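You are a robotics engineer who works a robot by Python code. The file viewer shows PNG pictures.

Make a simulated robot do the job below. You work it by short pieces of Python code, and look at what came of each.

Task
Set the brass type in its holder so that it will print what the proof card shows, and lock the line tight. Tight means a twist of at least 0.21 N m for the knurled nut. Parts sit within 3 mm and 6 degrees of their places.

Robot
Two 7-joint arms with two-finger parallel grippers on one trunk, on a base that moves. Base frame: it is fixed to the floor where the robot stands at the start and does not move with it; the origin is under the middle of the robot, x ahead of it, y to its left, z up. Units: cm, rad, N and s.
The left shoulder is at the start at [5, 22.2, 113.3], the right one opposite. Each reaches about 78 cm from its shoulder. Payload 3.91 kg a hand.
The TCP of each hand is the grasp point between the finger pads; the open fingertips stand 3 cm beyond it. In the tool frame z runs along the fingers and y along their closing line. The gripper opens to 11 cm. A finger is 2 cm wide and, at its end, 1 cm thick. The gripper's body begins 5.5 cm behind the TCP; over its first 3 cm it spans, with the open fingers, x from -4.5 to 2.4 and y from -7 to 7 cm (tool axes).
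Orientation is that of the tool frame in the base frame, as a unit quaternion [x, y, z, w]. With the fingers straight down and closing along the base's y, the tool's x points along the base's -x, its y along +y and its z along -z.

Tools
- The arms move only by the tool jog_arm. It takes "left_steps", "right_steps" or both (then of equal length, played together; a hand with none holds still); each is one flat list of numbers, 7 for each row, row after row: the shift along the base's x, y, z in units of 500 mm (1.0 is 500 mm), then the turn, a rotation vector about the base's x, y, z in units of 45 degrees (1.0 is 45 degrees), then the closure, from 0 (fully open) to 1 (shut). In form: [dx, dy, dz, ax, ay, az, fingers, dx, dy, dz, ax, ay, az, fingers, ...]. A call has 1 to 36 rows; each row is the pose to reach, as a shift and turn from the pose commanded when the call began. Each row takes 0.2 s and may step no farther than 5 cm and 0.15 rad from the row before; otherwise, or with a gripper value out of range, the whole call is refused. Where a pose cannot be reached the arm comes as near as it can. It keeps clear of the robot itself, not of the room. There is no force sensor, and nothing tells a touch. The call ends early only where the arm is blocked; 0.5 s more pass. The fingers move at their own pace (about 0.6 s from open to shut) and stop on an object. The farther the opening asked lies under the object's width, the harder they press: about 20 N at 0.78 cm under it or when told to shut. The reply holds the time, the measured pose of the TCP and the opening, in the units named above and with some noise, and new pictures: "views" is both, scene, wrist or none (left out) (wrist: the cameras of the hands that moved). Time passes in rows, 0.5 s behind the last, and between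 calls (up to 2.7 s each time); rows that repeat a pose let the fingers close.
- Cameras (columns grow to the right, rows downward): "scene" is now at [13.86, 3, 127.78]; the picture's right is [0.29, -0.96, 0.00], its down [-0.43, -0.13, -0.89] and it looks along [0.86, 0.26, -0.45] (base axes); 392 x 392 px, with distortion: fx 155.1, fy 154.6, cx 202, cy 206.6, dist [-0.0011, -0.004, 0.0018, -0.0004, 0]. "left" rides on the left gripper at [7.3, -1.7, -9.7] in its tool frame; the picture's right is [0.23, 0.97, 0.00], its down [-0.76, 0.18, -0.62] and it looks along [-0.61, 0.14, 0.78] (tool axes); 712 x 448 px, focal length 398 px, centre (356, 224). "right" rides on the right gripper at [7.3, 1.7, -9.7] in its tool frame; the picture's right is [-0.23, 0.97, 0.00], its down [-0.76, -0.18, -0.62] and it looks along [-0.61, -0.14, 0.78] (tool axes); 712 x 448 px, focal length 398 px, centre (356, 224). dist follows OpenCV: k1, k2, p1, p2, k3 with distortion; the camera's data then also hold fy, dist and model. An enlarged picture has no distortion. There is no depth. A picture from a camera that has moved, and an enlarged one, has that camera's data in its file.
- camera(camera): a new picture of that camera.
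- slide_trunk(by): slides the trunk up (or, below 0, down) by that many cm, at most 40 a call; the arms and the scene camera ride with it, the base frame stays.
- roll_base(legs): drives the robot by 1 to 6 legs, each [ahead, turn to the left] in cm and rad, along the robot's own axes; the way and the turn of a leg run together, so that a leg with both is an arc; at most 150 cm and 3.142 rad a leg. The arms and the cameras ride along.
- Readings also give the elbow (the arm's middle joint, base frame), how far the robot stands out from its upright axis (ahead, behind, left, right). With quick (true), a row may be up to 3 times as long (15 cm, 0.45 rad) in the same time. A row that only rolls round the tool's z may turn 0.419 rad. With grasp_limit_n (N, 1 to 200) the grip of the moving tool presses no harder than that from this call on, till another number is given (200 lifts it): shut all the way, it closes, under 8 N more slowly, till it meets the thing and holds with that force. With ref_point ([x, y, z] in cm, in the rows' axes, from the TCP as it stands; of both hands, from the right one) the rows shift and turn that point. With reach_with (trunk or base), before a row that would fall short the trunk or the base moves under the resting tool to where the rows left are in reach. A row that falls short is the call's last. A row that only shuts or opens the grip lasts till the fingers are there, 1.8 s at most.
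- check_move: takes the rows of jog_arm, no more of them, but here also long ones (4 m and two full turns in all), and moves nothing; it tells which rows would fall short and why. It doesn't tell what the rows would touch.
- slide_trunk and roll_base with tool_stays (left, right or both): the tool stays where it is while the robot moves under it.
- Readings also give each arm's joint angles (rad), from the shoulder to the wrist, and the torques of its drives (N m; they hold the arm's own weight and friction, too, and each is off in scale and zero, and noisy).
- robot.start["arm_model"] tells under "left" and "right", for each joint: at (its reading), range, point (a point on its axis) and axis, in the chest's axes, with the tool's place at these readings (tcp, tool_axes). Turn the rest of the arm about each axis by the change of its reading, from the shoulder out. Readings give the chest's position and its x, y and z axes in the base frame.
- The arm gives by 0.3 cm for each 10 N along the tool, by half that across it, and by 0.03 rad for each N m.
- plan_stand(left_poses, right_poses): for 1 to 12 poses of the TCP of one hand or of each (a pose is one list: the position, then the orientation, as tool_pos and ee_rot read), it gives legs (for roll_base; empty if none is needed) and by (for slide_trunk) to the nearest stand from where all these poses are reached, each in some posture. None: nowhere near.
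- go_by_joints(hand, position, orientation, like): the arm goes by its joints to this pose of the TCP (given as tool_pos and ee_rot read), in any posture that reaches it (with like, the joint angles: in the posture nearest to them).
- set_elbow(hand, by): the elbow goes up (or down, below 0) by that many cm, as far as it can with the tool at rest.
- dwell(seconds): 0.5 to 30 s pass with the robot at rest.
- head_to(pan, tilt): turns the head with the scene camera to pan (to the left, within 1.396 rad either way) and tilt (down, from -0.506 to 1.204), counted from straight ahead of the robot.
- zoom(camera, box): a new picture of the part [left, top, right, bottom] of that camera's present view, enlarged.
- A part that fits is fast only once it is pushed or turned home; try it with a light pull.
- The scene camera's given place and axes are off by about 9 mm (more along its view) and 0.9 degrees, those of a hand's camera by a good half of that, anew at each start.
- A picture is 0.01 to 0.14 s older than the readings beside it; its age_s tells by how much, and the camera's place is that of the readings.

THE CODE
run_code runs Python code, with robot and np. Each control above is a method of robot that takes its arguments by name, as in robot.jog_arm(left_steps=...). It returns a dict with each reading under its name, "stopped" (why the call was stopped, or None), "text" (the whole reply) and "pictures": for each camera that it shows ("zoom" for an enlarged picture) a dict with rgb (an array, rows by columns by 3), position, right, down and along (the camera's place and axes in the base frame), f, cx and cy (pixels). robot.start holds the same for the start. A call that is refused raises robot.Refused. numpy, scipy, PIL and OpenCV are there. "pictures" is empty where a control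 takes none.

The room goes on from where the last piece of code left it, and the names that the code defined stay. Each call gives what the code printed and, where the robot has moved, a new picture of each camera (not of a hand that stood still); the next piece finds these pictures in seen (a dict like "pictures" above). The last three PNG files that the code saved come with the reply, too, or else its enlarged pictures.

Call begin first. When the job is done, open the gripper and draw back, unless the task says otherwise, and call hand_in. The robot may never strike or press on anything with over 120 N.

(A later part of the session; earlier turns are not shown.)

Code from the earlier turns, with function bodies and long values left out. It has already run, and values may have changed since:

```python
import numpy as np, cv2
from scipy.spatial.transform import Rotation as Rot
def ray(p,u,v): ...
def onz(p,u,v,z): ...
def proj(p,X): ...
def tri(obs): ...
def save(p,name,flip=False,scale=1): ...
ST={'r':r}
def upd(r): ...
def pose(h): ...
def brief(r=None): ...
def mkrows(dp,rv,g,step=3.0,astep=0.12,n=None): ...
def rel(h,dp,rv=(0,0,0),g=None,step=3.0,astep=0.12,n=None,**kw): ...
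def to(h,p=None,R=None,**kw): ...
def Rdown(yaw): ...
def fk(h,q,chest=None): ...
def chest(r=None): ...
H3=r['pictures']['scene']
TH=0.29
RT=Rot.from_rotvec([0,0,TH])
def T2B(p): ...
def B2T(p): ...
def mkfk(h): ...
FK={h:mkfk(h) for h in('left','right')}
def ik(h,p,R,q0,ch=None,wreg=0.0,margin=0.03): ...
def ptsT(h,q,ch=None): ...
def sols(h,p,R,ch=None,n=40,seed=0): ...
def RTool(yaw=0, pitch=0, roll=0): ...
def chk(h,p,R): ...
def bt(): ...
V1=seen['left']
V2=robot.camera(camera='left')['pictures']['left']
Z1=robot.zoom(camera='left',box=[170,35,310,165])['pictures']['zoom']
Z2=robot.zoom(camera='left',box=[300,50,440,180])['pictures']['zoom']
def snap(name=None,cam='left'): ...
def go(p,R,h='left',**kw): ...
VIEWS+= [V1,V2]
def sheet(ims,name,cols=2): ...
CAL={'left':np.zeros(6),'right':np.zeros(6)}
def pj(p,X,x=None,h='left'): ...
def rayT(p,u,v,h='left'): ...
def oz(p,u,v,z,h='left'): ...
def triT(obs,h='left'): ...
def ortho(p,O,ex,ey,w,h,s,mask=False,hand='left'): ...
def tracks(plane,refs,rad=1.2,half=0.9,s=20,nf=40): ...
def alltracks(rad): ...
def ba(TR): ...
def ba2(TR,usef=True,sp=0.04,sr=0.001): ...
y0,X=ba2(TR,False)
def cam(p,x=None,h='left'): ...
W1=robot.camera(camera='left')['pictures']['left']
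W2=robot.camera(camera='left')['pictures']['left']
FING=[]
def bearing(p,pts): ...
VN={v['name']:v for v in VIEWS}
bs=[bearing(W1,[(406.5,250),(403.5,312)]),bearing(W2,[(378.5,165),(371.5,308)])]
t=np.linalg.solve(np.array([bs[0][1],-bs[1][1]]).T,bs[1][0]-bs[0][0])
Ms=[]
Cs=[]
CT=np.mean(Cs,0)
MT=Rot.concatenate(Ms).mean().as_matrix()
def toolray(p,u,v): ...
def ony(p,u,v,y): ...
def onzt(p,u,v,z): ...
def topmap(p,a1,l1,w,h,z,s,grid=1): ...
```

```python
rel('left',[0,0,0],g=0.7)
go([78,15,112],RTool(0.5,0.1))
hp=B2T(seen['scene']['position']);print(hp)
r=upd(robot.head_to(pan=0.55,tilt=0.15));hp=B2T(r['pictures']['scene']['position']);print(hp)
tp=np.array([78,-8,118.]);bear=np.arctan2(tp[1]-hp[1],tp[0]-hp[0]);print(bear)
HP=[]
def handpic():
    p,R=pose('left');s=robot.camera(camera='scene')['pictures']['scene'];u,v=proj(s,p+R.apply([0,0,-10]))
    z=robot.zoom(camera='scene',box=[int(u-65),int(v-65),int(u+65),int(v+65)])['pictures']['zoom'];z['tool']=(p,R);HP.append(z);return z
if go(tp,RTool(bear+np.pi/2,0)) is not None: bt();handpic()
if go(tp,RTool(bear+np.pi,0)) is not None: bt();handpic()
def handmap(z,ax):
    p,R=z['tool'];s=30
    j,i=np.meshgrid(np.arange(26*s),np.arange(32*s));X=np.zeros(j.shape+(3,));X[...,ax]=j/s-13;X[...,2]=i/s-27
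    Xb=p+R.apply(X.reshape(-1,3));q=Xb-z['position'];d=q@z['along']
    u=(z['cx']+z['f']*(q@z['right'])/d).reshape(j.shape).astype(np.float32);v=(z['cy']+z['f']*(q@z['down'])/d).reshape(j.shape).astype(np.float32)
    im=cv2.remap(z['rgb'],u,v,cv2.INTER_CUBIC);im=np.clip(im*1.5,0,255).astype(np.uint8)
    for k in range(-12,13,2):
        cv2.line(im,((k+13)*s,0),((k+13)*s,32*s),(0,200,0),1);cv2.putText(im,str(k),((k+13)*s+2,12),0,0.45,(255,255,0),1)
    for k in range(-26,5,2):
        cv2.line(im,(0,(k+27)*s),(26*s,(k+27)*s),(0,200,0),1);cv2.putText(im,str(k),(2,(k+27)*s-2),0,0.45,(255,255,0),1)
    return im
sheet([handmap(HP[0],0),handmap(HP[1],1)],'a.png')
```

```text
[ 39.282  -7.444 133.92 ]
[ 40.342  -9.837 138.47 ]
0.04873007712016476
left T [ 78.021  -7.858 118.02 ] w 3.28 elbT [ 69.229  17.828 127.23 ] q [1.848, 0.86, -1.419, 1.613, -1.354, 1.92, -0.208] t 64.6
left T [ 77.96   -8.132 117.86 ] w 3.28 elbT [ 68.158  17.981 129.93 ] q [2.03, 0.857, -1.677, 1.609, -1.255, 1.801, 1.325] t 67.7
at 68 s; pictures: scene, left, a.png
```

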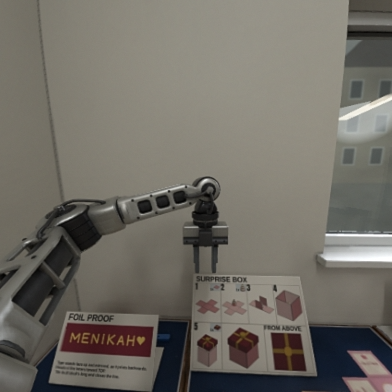

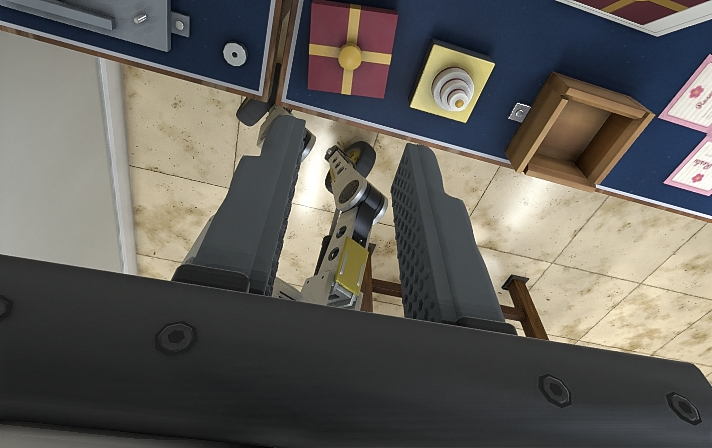

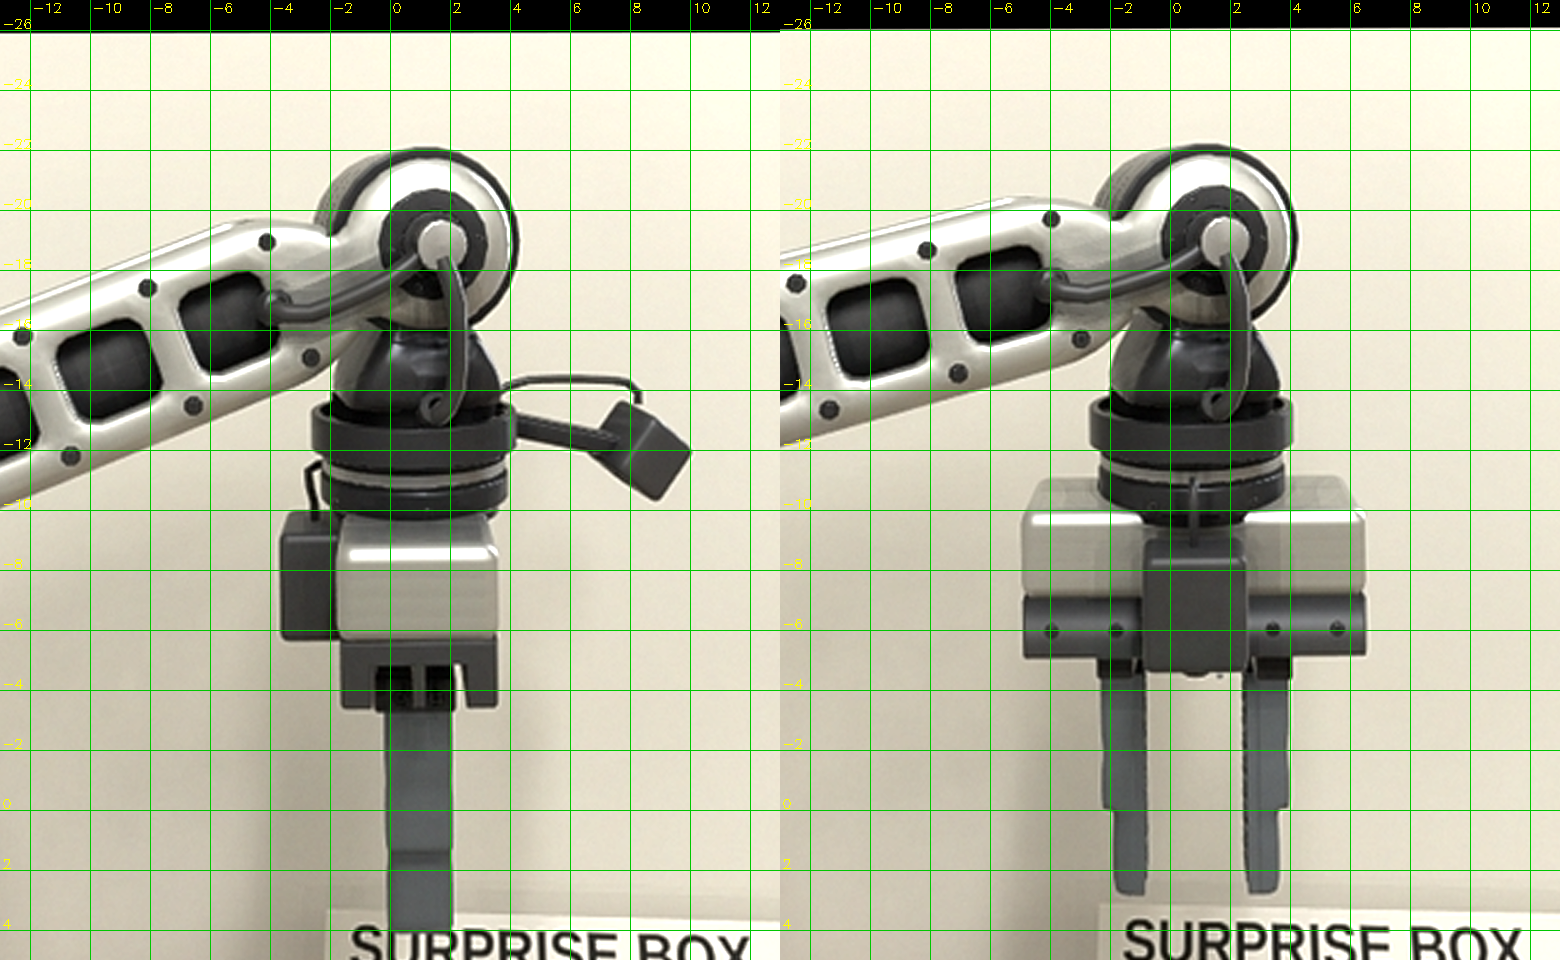

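```python
LB=seen['left']
for n,(u,v,z) in {'wheelL':(252,110,8),'wheelR':(358,162,8)}.items(): print(n,oz(LB,u,v,z))
print('base',B2T(ST['r']['chest position']))
print('wheelL',triT([(LB,252,108),(VN['h2'],474,545-448),(VN['h1'],1060-712,228)]))
print('wheelR',triT([(LB,356,160),(VN['h2'],640,470-448),(VN['h1'],1175-712,268)]))
print('kneeL',triT([(VN['h2'],543,533-448),(VN['h1'],1128-712,263)]))
print('cardTL',triT([(V1,3,142),(V2,181,214),(W1,456,271),(W2,351,153)]))
print('cardTR',triT([(V1,494,237),(W1,186,116),(VN['h0'],628,50)]))
print('cardBR',triT([(VN['h0'],469,190),(VN['h1'],1243-712,71),(V1,408,300)]))
print('cardBL',triT([(W1,528,123),(VN['h4'],414,1174-896),(VN['h5'],580,213)]))
print('trayFR',triT([(V1,305,147),(V2,427,186),(VN['t2'],301,557-448),(VN['t4'],507,964-896),(VN['t1'],948-712,166)]))
print('plate',triT([(VN['h0'],438,226),(VN['h1'],1176-712,129),(VN['h5'],187,56)]))
print('tabBR',triT([(V1,524,101),(V2,653,134),(VN['t2'],489,648-448)]))
print('footBR',triT([(V1,432,192),(VN['t2'],376,672-448),(VN['t1'],1103-712,220),(VN['t0'],502,253)]))
print('strut L base',triT([(V2,313,189),(VN['t0'],232,207),(VN['t4'],401,1043-896)]))
print('nut',triT([(VN['h0'],485,289),(LB,236,55)]))
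print('stud top',triT([(VN['h0'],399.5,267),(VN['h1'],1136-712,175),(VN['h5'],222,16)]))
# table leg feet from earlier scene picture
for n,(u,v) in {'legFL':(316,548),'legFR':(425,598),'leg2':(448,610)}.items(): print(n,B2T(onz(H3,u/2,v/2,0)))
```

```text
wheelL [26.275 11.744  8.   ]
wheelR [ 17.606 -25.363   8.   ]
base [ 26.399  -8.441 120.83 ]
wheelL (array([29.857, 10.676, 15.329]), [0.58, 0.388, 0.87])
wheelR (array([ 22.514, -23.365,  14.612]), [0.568, 0.426, 0.358])
kneeL (array([41.214,  1.678, 46.815]), [0.124, 0.124])
cardTL (array([86.529, 42.819, 92.518]), [0.024, 0.081, 0.093, 0.057])
cardTR (array([86.358,  8.858, 92.69 ]), [0.157, 0.237, 0.091])
cardBR (array([76.328,  8.793, 75.467]), [0.059, 0.03, 0.084])
cardBL (array([76.557, 43.24 , 74.762]), [0.059, 0.032, 0.071])
trayFR (array([91.749, 24.128, 75.054]), [0.091, 0.083, 0.037, 0.086, 0.071])
plate (array([71.419, 11.455, 74.652]), [0.832, 0.577, 0.311])
tabBR (array([102.485,  -0.567,  74.642]), [0.112, 0.131, 0.196])
footBR (array([89.577,  8.512, 74.697]), [0.104, 0.043, 0.023, 0.096])
strut L base (array([89.134, 35.612, 75.109]), [0.132, 0.176, 0.214])
nut (array([66.163,  4.13 , 75.54 ]), [0.007, 0.007])
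stud top (array([67.558, 14.74 , 77.844]), [0.009, 0.022, 0.027])
legFL [69.185 48.506  0.   ]
legFR [68.935  1.924  0.   ]
leg2 [68.459 -6.804  0.   ]
at 68 s; pictures: none, as the robot has not moved
```

```python
def samepose(z,v):
    z=dict(z)
    for k in('position','right','down','along','dx'):
        if k in v: z[k]=v[k]
    return z
Z1=samepose(Z1,V2);Z2=samepose(Z2,V2);print(Z1['rgb'].shape,Z1['f'],Z1['cx'],Z1['cy'])
ZT=77.74
def P(z,u,v,h=ZT): return oz(z,u/1.5,v/1.5,h)
CN={'K':(Z1,[(331,134),(447,108),(476,212),(361,238)]),'E':(Z1,[(627,190),(733,202),(726,319),(621,306)]),'heart':(Z1,[(827,198),(914,148),(974,248),(888,299)]),
'T':(Z1,[(549,387),(654,408),(633,522),(529,500)]),'A':(Z1,[(713,445),(818,450),(815,565),(710,560)]),'I':(Z2,[(348,372),(400,412),(334,503),(281,464)]),
'L':(Z2,[(485,169),(583,186),(567,297),(469,280)]),'N':(Z2,[(677,227),(779,204),(801,299),(699,323)]),'M':(Z2,[(666,404),(772,400),(777,519),(671,524)])}
for n,(z,c) in CN.items():
    X=np.array([P(z,*q) for q in c])[:,:2];e1=(X[1]-X[0]+X[2]-X[3])/2;e2=(X[0]-X[3]+X[1]-X[2])/2
    print(n,X.mean(0),'side1',np.linalg.norm(e1).round(2),np.degrees(np.arctan2(e1[1],e1[0])).round(1),'side2',np.linalg.norm(e2).round(2),np.degrees(np.arctan2(e2[1],e2[0])).round(1))
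def zbelow(z,top,bot):
    X=P(z,*top);o,d=rayT(z,bot[0]/1.5,bot[1]/1.5);t=((X-o)[:2]@d[:2])/(d[:2]@d[:2]);return o+t*d,X
print(zbelow(Z1,(361,238),(397,267)),zbelow(Z1,(476,212),(497,244)),zbelow(Z2,(699,323),(677,343)),zbelow(Z2,(671,524),(649,533)))
print('H',[P(Z1,*q) for q in [(342,371),(321,487)]])
print('tray corner',triT([(V1,321,63),(V2,445,94),(VN['t2'],372,491-448),(VN['t1'],965-712,62),(VN['t0'],380,104)]))
```

```text
(448, 712, 3) 1373.0 755.8 651.3
K [98.066 46.048] side1 1.99 -64.4 side2 1.76 25.2
E [97.751 41.344] side1 1.81 -83.9 side2 1.99 6.7
heart [99.137 37.65 ] side1 1.78 -48.0 side2 1.98 42.8
T [94.067 42.192] side1 1.81 -89.6 side2 2.0 -0.4
A [93.826 39.121] side1 1.83 -80.7 side2 2.01 8.6
I [94.566 34.773] side1 1.16 -115.0 side2 2.04 -25.3
L [98.826 32.176] side1 1.81 -86.9 side2 1.98 2.7
N [99.161 28.223] side1 1.96 -65.1 side2 1.75 25.4
M [95.592 27.816] side1 2.0 -75.8 side2 2.17 14.2
(array([96.934, 46.498, 75.42 ]), array([96.841, 46.568, 77.74 ])) (array([97.683, 44.789, 75.649]), array([97.696, 44.776, 77.74 ])) (array([97.924, 28.706, 75.859]), array([97.955, 28.741, 77.74 ])) (array([94.285, 28.518, 75.84 ]), array([94.292, 28.523, 77.74 ]))
H [array([94.573, 46.522, 77.74 ]), array([92.562, 46.554, 77.74 ])]
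tray corner (array([101.197,  24.115,  75.214]), [0.036, 0.142, 0.158, 0.066, 0.116])
at 68 s; pictures: none, as the robot has not moved
```

```python
PC={'K':(98.07,46.05,-64.6,1.8),'E':(97.75,41.34,186.4,1.8),'heart':(99.14,37.65,42.4,1.8),'T':(94.07,42.19,180,1.8),'A':(93.83,39.12,9.0,1.8),'I':(94.57,34.77,-25.2,1.15),
    'L':(98.83,32.18,2.9,1.8),'N':(99.16,28.22,-64.9,1.8),'M':(95.59,27.82,104.2,2.2),'H':(93.56,47.43,-0.9,1.8)}   # a,l,head direction (deg from +a),width
ONTRAY=set(PC)
def boxpts(x,y,z,s=0.8):
    g=[np.linspace(a,b,max(2,int(np.ceil(abs(b-a)/s))+1)) for a,b in(x,y,z)];G=np.stack(np.meshgrid(*g,indexing='ij'),-1)
    m=np.ones(G.shape[:3],bool);m[1:-1,1:-1,1:-1]=False;return G[m]
_ring=np.array([[3.4*np.cos(t),3.4*np.sin(t),z] for t in np.linspace(0,6.28,20) for z in(-10.8,-12,-13,-14.2)])
BODY=np.vstack([boxpts((-2.4,2.4),(-5.6,5.6),(-10.8,-5.3)),boxpts((-4.5,-2.3),(-1.7,1.7),(-10.6,-5.8)),_ring,boxpts((5.6,9.8),(-3.6,0.2),(-13.6,-9.2)),boxpts((3,8),(-2,0.2),(-14.3,-12))])
def fingpts(w):
    o=[]
    for s in(1,-1): o+=[boxpts((-1,1),(s*w/2,s*(w/2+1.15)),(0,3.2),0.4),boxpts((-1.1,1.1),(s*w/2,s*(w/2+1.55)),(-5.3,0))]
    return np.vstack(o)
def dseg(P,A,B):
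    d=B-A;t=np.clip((P-A)@d/(d@d),0,1);return np.linalg.norm(P-A-t[:,None]*d,axis=1)
def dobs(P):
    d={}
    d['back']=104.1-P[:,0];d['left']=55.5-P[:,1]
    az=P[:,[0,2]]
    d['card']=np.hypot(dseg(az,np.array([76.6,75.]),np.array([86.7,92.55])),np.maximum(0,np.maximum(P[:,1]-43.1,8.6-P[:,1])))-0.25
    A=np.array([89.5,75.]);B=np.array([86.0,91.]);ds=dseg(az,A,B);ins=((az-A)@np.array([16,3.5])<0)&((az-np.array([76.6,75.]))@np.array([17.5,-10.1])>0)
    ds[ins]=0
    d['strut']=np.hypot(ds,np.maximum(0,np.minimum(abs(P[:,1]-35.7),abs(P[:,1]-15.8))-0.4))
    d['card2']=np.hypot(dseg(az,np.array([74.,75.]),np.array([95,107.])),np.maximum(0,P[:,1]+1))-2
    return d
def dpiece(P,pc):
    a,l,ph,w=pc;c,s=np.cos(np.radians(ph)),np.sin(np.radians(ph));q=P-[a,l,76.5]
    q=np.abs(np.c_[q[:,0]*c+q[:,1]*s,-q[:,0]*s+q[:,1]*c,q[:,2]])-[1,w/2,1.25]
    return np.linalg.norm(np.maximum(q,0),axis=1)+np.minimum(q.max(1),0)
def clear(pT,R,w,q=None,ch=None,skip=None):
    Rt=RT.inv()*R;F=pT+Rt.apply(fingpts(w));Pp=np.vstack([F,pT+Rt.apply(BODY)]);rad=np.zeros(len(Pp))
    if q is not None:
        c,C=ch or chest();pts,_,ax=FK['left'](q);pts=B2T(c+C.apply(pts));ax=B2T(C.apply(ax))
        off=pT-pts[7];W=pts[5]+off
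        S=[W+ax[5]*t for t in(-2,0,2)]+[W+(pts[4]-pts[5])*t for t in np.linspace(0.1,1,10)]+[pts[4],(pts[4]+pts[3])/2,pts[3]]+[pts[3]+(pts[1]-pts[3])*t for t in(.3,.6,1)]
        rr=[3.3]*3+list(np.linspace(3.1,4.5,10))+[5.5,6.5,7.5]+[6.5,6.5,8]
        Pp=np.vstack([Pp,S]);rad=np.r_[rad,rr]
    o={k:round(float((v-rad).min()),2) for k,v in dobs(Pp).items()}
    o['pcs']=round(float(min([dpiece(F,PC[k]).min() for k in ONTRAY if k!=skip]+[9])),2)
    return o
def gpose(a,l,ztip,yaw,pitch):
    # yaw: table-frame direction (deg) in which the hand camera stands out; pitch>0 leans the wrist toward the camera side
    R=RT*Rot.from_rotvec([0,0,np.radians(yaw)+np.pi])*Rot.from_rotvec([0,-pitch,0])*Rot.from_quat([0,1,0,0])
    return np.array([a,l,ztip])-(RT.inv()*R).apply([0,0,3.2]),R
def mkch(a,l,hd,z): return (T2B([a,l,z]),Rot.from_rotvec([0,0,hd+TH]))
CH=mkch(32,4,-0.9,110)
print('shoulder',ptsT('left',np.zeros(7),CH)[1])
QN=np.array([1.3,1.6,-1.5,0.9,-1.6,1.2,0.])
for n in ['heart','H','A','K','I','N','E','M']:
    a,l,ph,w=PC[n];res=[]
    for k in range(4):
        yaw=(ph+90*k+180)%360-180
        for pitch in np.arange(-0.45,0.46,0.075):
            p,R=gpose(a,l,76.8,yaw,pitch);o=clear(p,R,(2.0 if k%2 else w)+1.0,skip=n)
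            if min(o.values())<0.3: continue
            best=None
            for q7 in(-2,0,2):
                q,e=ik('left',T2B(p),R,np.r_[QN[:6],q7],CH)
                if e<0.05: best=q;break
            if best is None: continue
            o=clear(p,R,(2.0 if k%2 else w)+1.0,best,CH,skip=n)
            res.append((min(min(v for kk,v in o.items() if kk!='pcs'),2.0)-abs(pitch)*2,k,yaw,pitch,o,best))
    for k in range(4):
        rr=[x for x in res if x[1]==k]
        if rr:
            x=max(rr,key=lambda x:x[0]);print(n,'HF' if k%2 else 'W ',round(x[2]),round(x[3],2),x[4],x[5].round(2))
```

```text
shoulder [ 52.514  13.896 110.   ]
heart W  42 -0.45 {'back': 2.29, 'left': 9.49, 'card': 1.75, 'strut': 2.63, 'card2': 25.6, 'pcs': 0.33} [ 1.21  1.95 -1.85  1.53 -1.93  0.85  1.48]
heart HF 132 0.45 {'back': 1.86, 'left': 5.8, 'card': 2.37, 'strut': 3.92, 'card2': 28.02, 'pcs': 0.72} [-0.26  1.85 -1.41  1.08 -2.38 -0.87 -1.99]
heart W  -138 0.38 {'back': 1.83, 'left': 10.13, 'card': 2.49, 'strut': 3.47, 'card2': 24.39, 'pcs': 0.31} [ 1.1   1.93 -1.78  1.46 -1.74  0.82 -1.79]
H W  -1 -0.15 {'back': 2.65, 'left': 2.4, 'card': 2.6, 'strut': 6.28, 'card2': 30.04, 'pcs': 1.77} [ 1.29  2.07 -2.01  1.12 -1.05  0.89 -0.25]
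H HF 89 -0.3 {'back': 4.94, 'left': 2.32, 'card': 1.99, 'strut': 5.21, 'card2': 17.66, 'pcs': 0.63} [-1.12  2.09 -1.1   1.21 -2.42 -0.65 -2.51]
H W  179 0.0 {'back': 6.01, 'left': 2.43, 'card': 0.59, 'strut': 6.87, 'card2': 30.04, 'pcs': 1.77} [ 1.3   1.94 -2.04  0.93 -1.01  1.08  2.85]
H HF -91 0.0 {'back': 4.9, 'left': 2.85, 'card': 2.54, 'strut': 6.83, 'card2': 30.04, 'pcs': 0.66} [ 1.29  1.94 -2.04  0.93 -1.    1.08 -1.87]
A HF 99 0.0 {'back': 4.36, 'left': 6.67, 'card': 1.68, 'strut': 1.39, 'card2': 17.55, 'pcs': 0.54} [-1.04  2.13 -1.12  1.26 -2.26 -0.87 -2.46]
A HF -81 0.0 {'back': 4.36, 'left': 9.15, 'card': 1.68, 'strut': 1.39, 'card2': 29.32, 'pcs': 0.54} [ 1.21  1.98 -1.86  1.26 -1.21  1.04 -1.35]
K W  -65 -0.3 {'back': 0.33, 'left': -1.3, 'card': 4.67, 'strut': 9.15, 'card2': 28.92, 'pcs': 0.72} [ 2.25  1.83 -2.54  0.31 -1.03  1.37 -1.77]
K HF 25 -0.38 {'back': 1.81, 'left': 4.23, 'card': 2.29, 'strut': 5.51, 'card2': 30.04, 'pcs': 0.77} [ 1.13  2.03 -1.95  1.28 -1.33  0.58  0.57]
K HF -155 0.0 {'back': 1.24, 'left': 3.36, 'card': 2.2, 'strut': 4.94, 'card2': 27.16, 'pcs': 0.91} [-0.43  1.7  -1.14  0.64 -0.    1.05  2.97]
I W  -25 -0.15 {'back': 0.91, 'left': 8.31, 'card': 2.07, 'strut': 1.27, 'card2': 29.3, 'pcs': 1.02} [ 1.21  2.04 -1.84  1.46 -1.27  0.87 -0.25]
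I HF 65 0.23 {'back': 2.14, 'left': 7.16, 'card': 3.26, 'strut': 2.19, 'card2': 21.45, 'pcs': 1.0} [-0.85  2.   -1.03  1.09 -2.58 -1.05 -2.83]
I W  155 -0.3 {'back': -0.08, 'left': 14.04, 'card': 1.16, 'strut': 2.37, 'card2': 27.07, 'pcs': 1.13} [ 1.14  1.71 -1.74  1.05 -1.28  1.38  2.88]
I HF -115 -0.22 {'back': 2.14, 'left': 10.85, 'card': 3.26, 'strut': 2.19, 'card2': 27.41, 'pcs': 1.0} [ 1.23  1.87 -1.89  1.08 -0.92  1.17 -2.12]
M HF -166 -0.15 {'back': 1.43, 'left': 12.99, 'card': 1.32, 'strut': 6.27, 'card2': 21.66, 'pcs': 1.64} [ 1.17  1.76 -1.7   1.25 -1.23  1.24 -2.61]
M HF 14 -0.22 {'back': 1.88, 'left': 9.5, 'card': 1.63, 'strut': 4.06, 'card2': 20.79, 'pcs': 1.83} [ 1.18  1.96 -1.75  1.69 -1.69  0.88  0.95]
at 68 s; pictures: none, as the robot has not moved
```

```python
def baseT():
    x,y,h=ST['r']['robot x, y, heading'];return B2T([x,y,0])[:2],h-TH
b,h=baseT();print(b,h)
h1,h2=-1.35,-0.6
d=np.linalg.solve(np.array([[-np.cos(h1),np.cos(h2)],[-np.sin(h1),np.sin(h2)]]),np.array([32,4.3])-b);print(d)
r=upd(robot.roll_base(legs=[[0,h1-h],[-float(d[0]),0]]));print(r['stopped'],baseT())
b,h=baseT()
v=np.array([32,4.3])-b;h2=float(np.arctan2(v[1],v[0]));print(v,h2)
r=upd(robot.roll_base(legs=[[0,h2-h],[float(np.linalg.norm(v)),0],[0,-0.9-h2]]));print(r['stopped'],baseT())
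r=upd(robot.head_to(pan=1.35,tilt=0.65))
bt();print(ptsT('left',r['left_joint angles']),r['stands out'])
```

```text
[26.186 -8.419] -0.507
[20.217 12.409]
None (array([21.822, 10.947]), -1.343)
[10.178 -6.647] -0.5785271702204595
None (array([31.667,  4.075]), -0.8999999999999999)
left T [ 79.705 -15.155 117.97 ] w 3.28 elbT [ 81.105  12.969 129.7  ] q [2.032, 0.859, -1.676, 1.616, -1.26, 1.801, 1.326] t 77.7
[[ 47.336  10.368 120.64 ]
 [ 52.383  14.368 120.64 ]
 [ 60.928  14.477 123.23 ]
 [ 80.739  12.782 129.766]
 [ 81.685   3.798 132.462]
 [ 79.638 -15.164 136.922]
 [ 79.666 -15.162 131.422]
 [ 79.721 -15.171 117.922]] [52.9, 29.3, 49.9, 50.5]
at 78 s; pictures: scene, right, left
```

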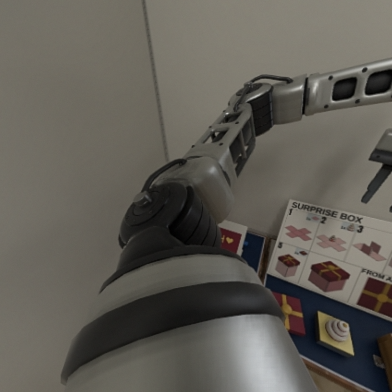

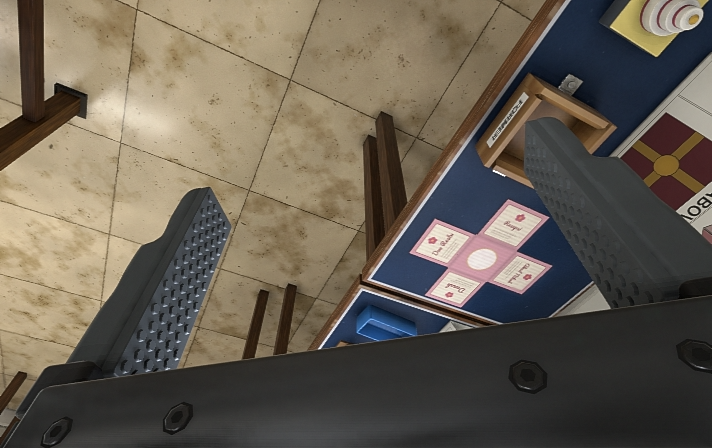

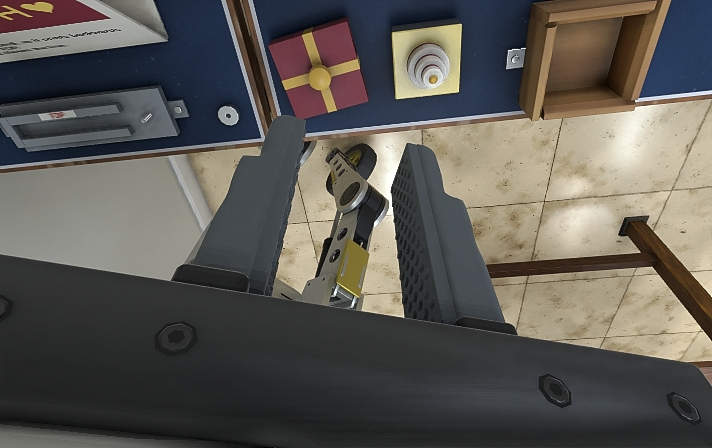

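```python
from scipy.spatial.transform import Slerp
def curq(): return np.array(ST['r']['left_joint angles'])
def poseT():
    p,R=pose('left');return B2T(p),R
def pathclear(p,R,w=None,skip=None,n=8):
    p0,R0=poseT();w=ST['r']['left_gripper_width'] if w is None else w;rv=(R*R0.inv()).as_rotvec();q=curq();mn={}
    for s in np.linspace(0,1,n+1)[1:]:
        pp=p0+s*(np.array(p)-p0);RR=Rot.from_rotvec(rv*s)*R0;q,e=ik('left',T2B(pp),RR,q,margin=0.0)
        o=clear(pp,RR,w,q,skip=skip)
        for k,v in o.items():mn[k]=min(mn.get(k,99),v)
    return mn,q
def mv(p,R=None,minc=0.8,skip=None,quiet=False,**kw):
    R=poseT()[1] if R is None else R
    mn,q=pathclear(p,R,skip=skip)
    if min(v for k,v in mn.items() if k!='pcs')<minc or mn['pcs']<0.15: raise RuntimeError('clearance %s %s'%(p,mn))
    t=chk('left',T2B(p),R)
    if 'every row' not in t: raise RuntimeError(t)
    r=to('left',T2B(p),R,**kw)
    pp,RR=poseT()
    if not quiet: print('at',pp,'err',(pp-p).round(2),'q',curq().round(2),'elb',B2T(r['left_elbow']).round(0),'chestz',r['chest position'][2],clear(pp,RR,r['left_gripper_width'],curq(),skip=skip))
    if r['stopped']: raise RuntimeError(r['stopped'])
    return r
def pic(): 
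    p=robot.camera(camera='left')['pictures']['left'];p['tool']=poseT();return p
def zoomat(X,half=60,base=None):
    b=base or pic();u,v=pj(b,X);hw=half*712/448
    u=np.clip(u,hw,712-hw);v=np.clip(v,half,448-half)
    z=robot.zoom(camera='left',box=[int(u-hw),int(v-half),int(u+hw),int(v+half)])['pictures']['zoom'];z['tool']=poseT();return z
mv([76,8,110],gpose(0,0,0,20,0)[1])
mv(*gpose(67.6,22,90,60,0.0))
mv(*gpose(67.6,24,82,90,0.0))
A1=pic();print(A1['position']);a2=pic();print(a2['position'])
```

```text
at [ 75.929   8.179 110.09 ] err [-0.07  0.18  0.09] q [ 2.04  1.75 -1.63  2.37 -1.33  1.91  1.92] elb [ 74.  35. 119.] chestz 120.64 {'back': 18.91, 'left': 12.86, 'card': 16.83, 'strut': 19.3, 'card2': 13.87, 'pcs': 9.0}
Traceback (most recent call last):
  File "code28", line 31, in <module>
    mv(*gpose(67.6,22,90,60,0.0))
    ~~^^^^^^^^^^^^^^^^^^^^^^^^^^^
  File "code28", line 18, in mv
    if 'every row' not in t: raise RuntimeError(t)
                             ^^^^^^^^^^^^^^^^^^^^^
RuntimeError: left hand would fall short: row 3, 4, 5, 6, 7, 8 (row 3: joint 4 at its end (1 is at the shoulder); short by 2.5 cm and 0.07 rad; the last pose is in reach with the trunk moved by -25.0 cm; with reach_with the robot looks for a place from which the rows are in reach)
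at 80 s; pictures: scene, left
```

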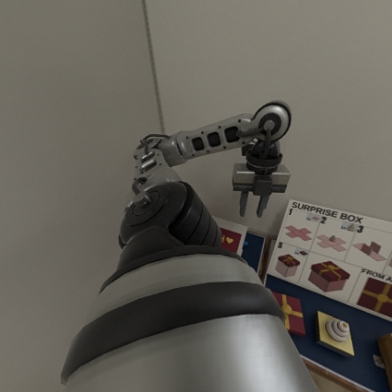

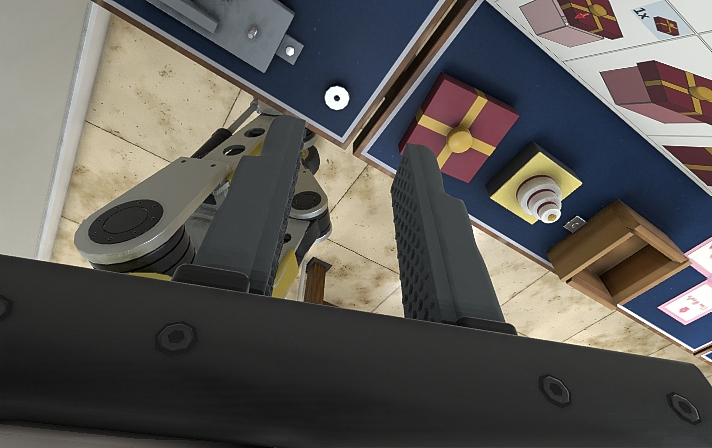

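```python
print(ST['r']['trunk travel left (down, up)'])
upd(robot.slide_trunk(by=2.8));print(ST['r']['trunk travel left (down, up)'],ST['r']['chest position'])
mv(*gpose(78,16,98,40,0.0))
mv(*gpose(73,22,86,70,0.0))
mv(*gpose(67.6,24,80,90,0.0))
A1=pic();print(A1['position']);a2=pic();print(a2['position'])
```

```text
[-44.9, 3.3]
[-47.7, 0.5] [29.23, 13.51, 123.21]
at [ 77.95   15.998 101.33 ] err [-0.05 -0.    0.13] q [ 1.82  2.14 -1.88  2.37 -1.74  1.6   1.84] elb [ 64.  42. 120.] chestz 124.02 {'back': 18.48, 'left': 6.56, 'card': 8.09, 'strut': 9.05, 'card2': 14.59, 'pcs': 9.0}
at [72.975 22.2   89.21 ] err [-0.02  0.2   0.01] q [ 1.61  2.3  -2.29  2.32 -2.1   1.1   2.28] elb [ 59.  44. 122.] chestz 124.17 {'back': 25.04, 'left': 4.56, 'card': 5.81, 'strut': 9.39, 'card2': 18.6, 'pcs': 9.0}
at [67.551 24.027 83.29 ] err [-0.05  0.03  0.09] q [ 1.43  2.11 -2.58  2.27 -2.46  0.75  3.01] elb [ 64.  42. 124.] chestz 124.27 {'back': 30.91, 'left': 6.03, 'card': 7.71, 'strut': 13.92, 'card2': 21.6, 'pcs': 9.0}
[54.16 48.83 93.11]
[54.16 48.83 93.11]
at 85 s; pictures: scene, right, left
```

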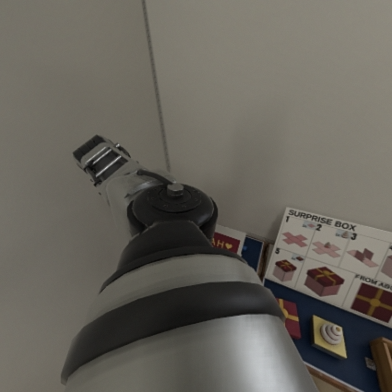

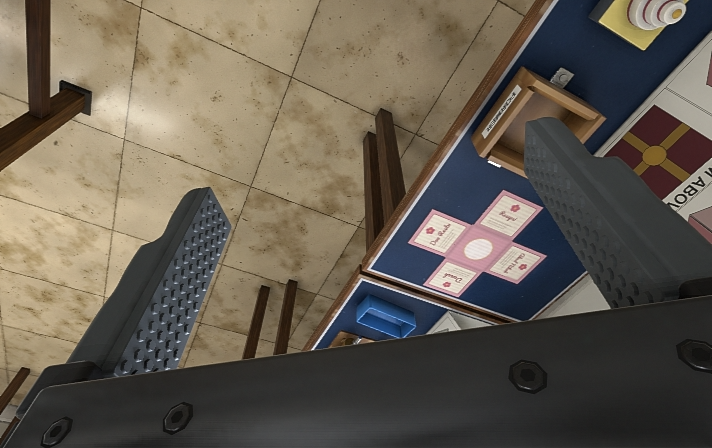

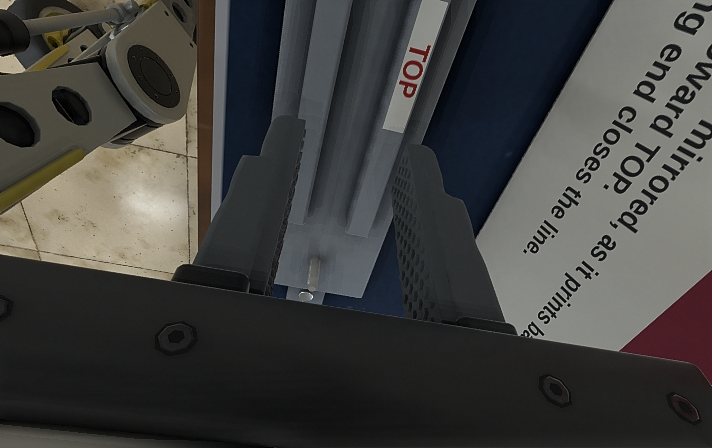

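```python
HV=[]
rel('left',[0,0,0],g=0.2)
def full(name):
    p=pic();p['name']=name;HV.append(p);return p
A1=full('a1');A1z=zoomat([67.6,16,76.5],50,A1)
mv(*gpose(67,22,81,45,0.0));A2=full('a2')
mv(*gpose(66,18,81,0,0.0));A3=full('a3');A3z=zoomat([67.6,16,76.5],60,A3)
mv(*gpose(67.6,19,80.5,-90,0.0));A4=full('a4');A4z=zoomat([67.6,18,76.5],60,A4)
mv(*gpose(67.6,29,80.5,-90,0.0));A5=full('a5');A5z=zoomat([67.6,33,76.5],60,A5)
sheet([A1z['rgb'],A3z['rgb'],A4z['rgb'],A5z['rgb']],'a.png')
sheet([A2['rgb'],A3['rgb'],A4['rgb'],A5['rgb']],'b.png')
```

```text
at [67.132 21.783 84.2  ] err [ 0.13 -0.22 -0.  ] q [ 1.21  1.92 -2.45  2.33 -2.59  0.71  2.53] elb [ 69.  39. 126.] chestz 124.28 {'back': 27.74, 'left': 8.83, 'card': 6.93, 'strut': 13.64, 'card2': 17.2, 'pcs': 9.0}
at [65.857 18.104 84.13 ] err [-0.14  0.1  -0.07] q [ 0.92  1.73 -2.18  2.4  -2.69  0.78  2.05] elb [ 74.  36. 125.] chestz 123.83 {'back': 22.9, 'left': 12.67, 'card': 9.74, 'strut': 10.77, 'card2': 14.37, 'pcs': 9.0}
at [67.663 18.911 83.57 ] err [ 0.06 -0.09 -0.13] q [ 0.65  1.74 -1.92  2.34 -2.65  0.69  0.45] elb [ 74.  35. 126.] chestz 123.83 {'back': 22.46, 'left': 13.22, 'card': 5.34, 'strut': 12.65, 'card2': 13.73, 'pcs': 9.0}
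at [67.65  28.975 83.78 ] err [ 0.05 -0.02  0.08] q [ 0.68  1.94 -2.18  2.21 -2.85  0.37  0.42] elb [ 70.  37. 130.] chestz 123.87 {'back': 26.06, 'left': 10.71, 'card': 5.46, 'strut': 13.33, 'card2': 21.56, 'pcs': 9.0}
at 94 s; pictures: scene, left, a.png, b.png
```

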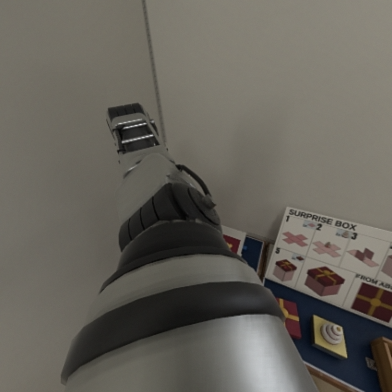

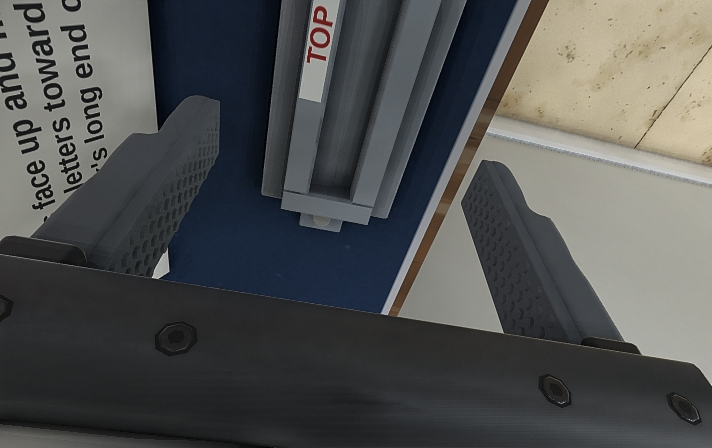

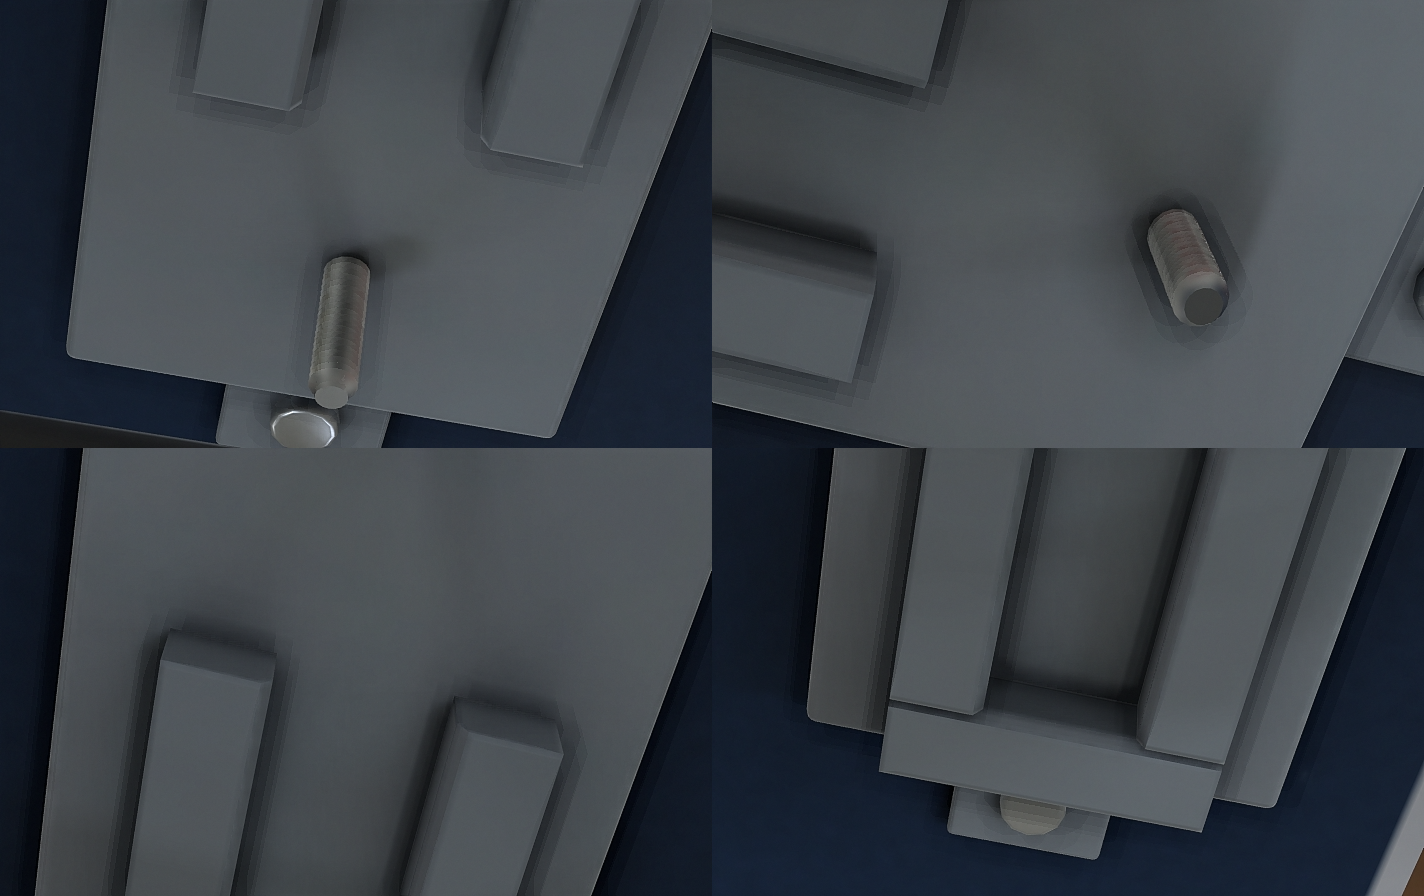

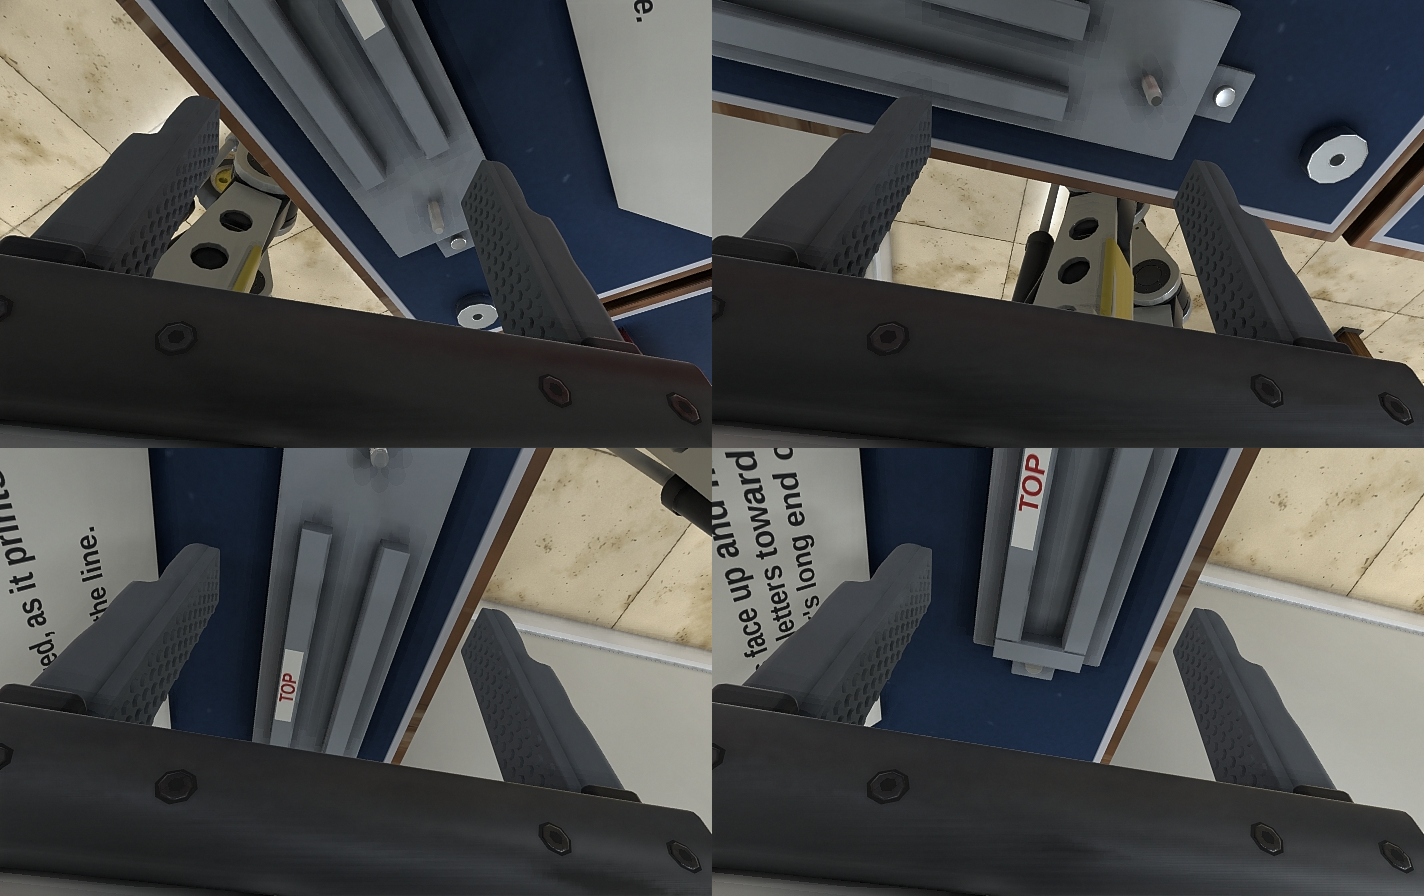

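```python
F={'stud':[(A1z,333,397),(A3z,494,306),(A2,439,229)],'plateFR':[(A1z,68,357),(A3,461,159),(A2,400,259)],'plateBR':[(A1z,555,437),(A3,528,9)],
'railF out':[(A1z,194,92),(A3z,140,382),(A4z,563,306)],'railB out':[(A1z,583,166),(A4z,162,211)],'F in top':[(A1z,291,110),(A4z,468,283)],'F in low':[(A1z,301,103),(A4z,456,274)],
'B in top':[(A1z,492,149),(A4z,262,232)],'B in low':[(A1z,482,137),(A4z,272,229)],'nut':[(A2,478,316),(A3,625,159)]}
for n,o in F.items():print(n,*triT(o))
for zf in(75.85,):
    print([oz(A4z,*q,zf) for q in[(169,181),(275,205),(455,248),(559,273)]])
    print([oz(A5z,*q,zf) for q in[(281,230),(426,255)]])
print([oz(A5z,*q,76.86) for q in[(178,250),(260,266),(436,300),(512,316)]])
print([oz(A5z,*q,77.0) for q in[(168,323),(490,384),(176,260),(509,321)]])
sheet([topmap(v,72,36,26,8,76.86,45) for v in(A1,A3,A4,A5)],'a.png',1)
```

```text
stud [67.6   14.74  78.058] [0.101, 0.06, 0.153]
plateFR [64.241 12.172 75.931] [0.039, 0.098, 0.125]
plateBR [71.041 12.277 76.   ] [0.052, 0.052]
railF out [65.396 18.049 77.109] [0.038, 0.121, 0.148]
railB out [69.756 18.098 77.154] [0.086, 0.086]
F in top [66.425 18.1   77.16 ] [0.082, 0.082]
F in low [66.537 18.093 76.995] [0.065, 0.065]
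B in top [68.699 18.079 77.141] [0.091, 0.091]
B in low [68.589 18.084 76.97 ] [0.08, 0.08]
nut [66.054  4.068 75.531] [0.039, 0.039]
[array([69.72 , 18.217, 75.85 ]), array([68.511, 18.207, 75.85 ]), array([66.399, 18.216, 75.85 ]), array([65.144, 18.223, 75.85 ])]
[array([68.565, 33.729, 75.85 ]), array([66.549, 33.669, 75.85 ])]
[array([69.831, 33.667, 76.86 ]), array([68.757, 33.668, 76.86 ]), array([66.396, 33.666, 76.86 ]), array([65.345, 33.686, 76.86 ])]
[array([69.814, 34.772, 77.   ]), array([65.372, 34.786, 77.   ]), array([69.829, 33.729, 77.   ]), array([65.393, 33.676, 77.   ])]
at 94 s; pictures: a.png
```

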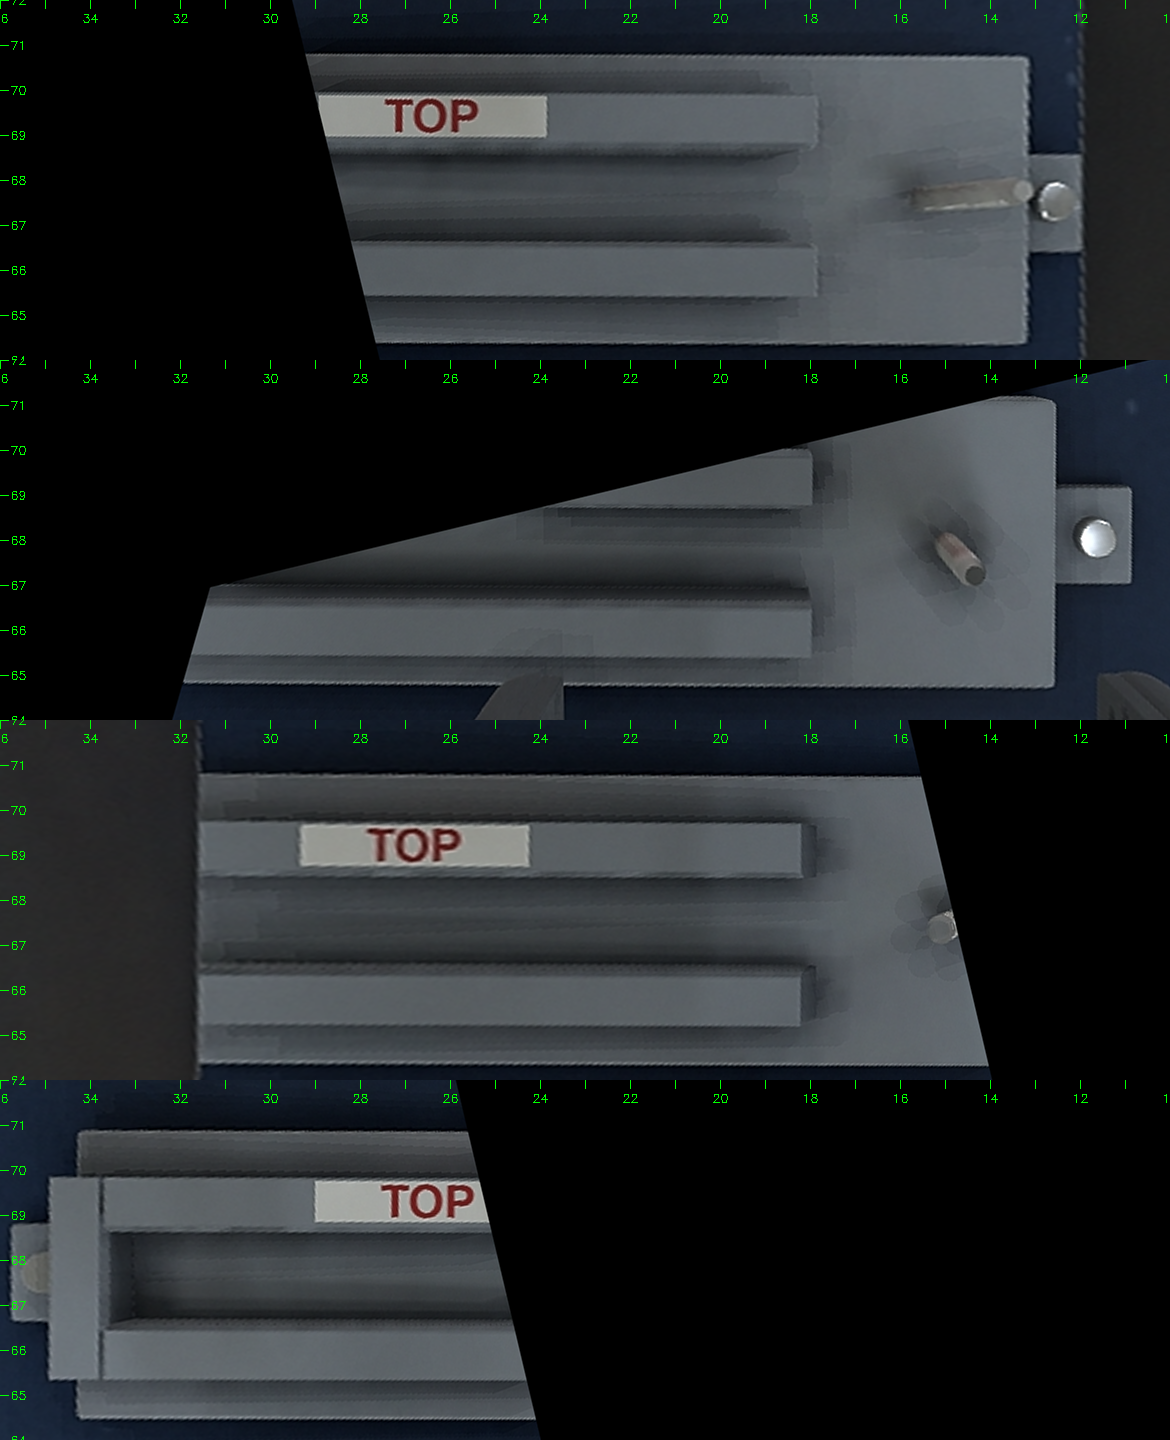

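```python
def fam(p,R,w,skip=None,ch=None,n=60,show=6):
    out=[]
    for m,q in sols('left',T2B(p),R,ch,n):
        if q[2]<0 and q[4]<0.5 and q[5]>0 and q[1]>0.3:
            o=clear(p,R,w,q,ch,skip);out.append((m,q,o,ptsT('left',q,ch)[3]))
    for m,q,o,e in out[:show]:print('  ',round(m,2),q.round(2),e.round(0),o)
    return out
for pitch in(0.25,0.35):
    print('pick',pitch);fam(*gpose(99.14,37.65,76.9,132.4,pitch),2.8,'heart',n=120)
    print('place');fam(*gpose(67.6,32.5,77.4,90,pitch),2.0,n=120)
print('place -90');fam(*gpose(67.6,30,77.3,-90,0),2.0,n=120)
```

```text
pick 0.25
   0.6 [-0.09  1.4  -1.12  0.63 -0.15  0.76  1.67] [ 75.  32. 117.] {'back': 0.67, 'left': 7.63, 'card': 2.1, 'strut': 4.62, 'card2': 30.29, 'pcs': 1.08}
   0.6 [ 0.25  1.41 -1.63  0.63  0.09  0.76  1.59] [ 76.  31. 117.] {'back': 0.67, 'left': 7.63, 'card': 2.1, 'strut': 4.62, 'card2': 29.19, 'pcs': 1.08}
   0.6 [-0.44  1.32 -0.44  0.63 -0.59  0.8   1.82] [ 74.  34. 116.] {'back': 0.67, 'left': 7.63, 'card': 2.1, 'strut': 4.62, 'card2': 31.88, 'pcs': 1.08}
   0.6 [-0.34  1.36 -0.68  0.63 -0.41  0.78  1.76] [ 74.  33. 116.] {'back': 0.67, 'left': 7.63, 'card': 2.1, 'strut': 4.62, 'card2': 31.31, 'pcs': 1.08}
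   0.6 [-0.42  1.33 -0.5   0.63 -0.54  0.79  1.8 ] [ 74.  34. 116.] {'back': 0.67, 'left': 7.63, 'card': 2.1, 'strut': 4.62, 'card2': 31.74, 'pcs': 1.08}
   0.6 [-0.39  1.34 -0.57  0.63 -0.49  0.79  1.79] [ 74.  33. 116.] {'back': 0.67, 'left': 7.63, 'card': 2.1, 'strut': 4.62, 'card2': 31.57, 'pcs': 1.08}
place
pick 0.35
   0.6 [-0.52  1.31 -0.43  0.63 -0.35  0.77  1.64] [ 73.  34. 116.] {'back': 1.27, 'left': 6.66, 'card': 2.45, 'strut': 4.22, 'card2': 32.58, 'pcs': 0.91}
   0.6 [ 0.18  1.4  -1.65  0.63  0.36  0.78  1.39] [ 76.  32. 117.] {'back': 1.27, 'left': 6.66, 'card': 2.45, 'strut': 4.22, 'card2': 29.54, 'pcs': 0.91}
   0.6 [ 0.21  1.4  -1.71  0.63  0.39  0.78  1.38] [ 76.  31. 117.] {'back': 1.27, 'left': 6.66, 'card': 2.45, 'strut': 4.22, 'card2': 29.42, 'pcs': 0.91}
   0.6 [ 0.02  1.4  -1.41  0.63  0.25  0.77  1.43] [ 75.  32. 117.] {'back': 1.27, 'left': 6.66, 'card': 2.45, 'strut': 4.22, 'card2': 30.12, 'pcs': 0.91}
   0.6 [-0.27  1.38 -0.95  0.63  0.02  0.76  1.51] [ 75.  33. 116.] {'back': 1.27, 'left': 6.66, 'card': 2.45, 'strut': 4.22, 'card2': 31.2, 'pcs': 0.91}
   0.59 [-0.49  1.32 -0.51  0.63 -0.28  0.77  1.62] [ 73.  34. 116.] {'back': 1.27, 'left': 6.66, 'card': 2.45, 'strut': 4.22, 'card2': 32.34, 'pcs': 0.91}
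place
place -90
   0.03 [ 0.99  1.89 -2.47  2.1  -2.83  0.37  0.36] [ 70.  38. 127.] {'back': 26.51, 'left': 9.72, 'card': 6.98, 'strut': 13.13, 'card2': 21.62, 'pcs': 9.0}
   0.03 [ 1.09  1.94 -2.54  2.1  -2.72  0.39  0.21] [ 69.  39. 127.] {'back': 27.88, 'left': 8.73, 'card': 6.98, 'strut': 13.13, 'card2': 21.62, 'pcs': 9.0}
   0.03 [ 1.1   1.94 -2.54  2.1  -2.72  0.39  0.2 ] [ 69.  39. 127.] {'back': 27.89, 'left': 8.72, 'card': 6.98, 'strut': 13.13, 'card2': 21.62, 'pcs': 9.0}
   0.03 [ 0.99  1.89 -2.47  2.1  -2.83  0.37  0.36] [ 70.  38. 127.] {'back': 26.51, 'left': 9.72, 'card': 6.98, 'strut': 13.13, 'card2': 21.62, 'pcs': 9.0}
at 94 s; pictures: none, as the robot has not moved
```

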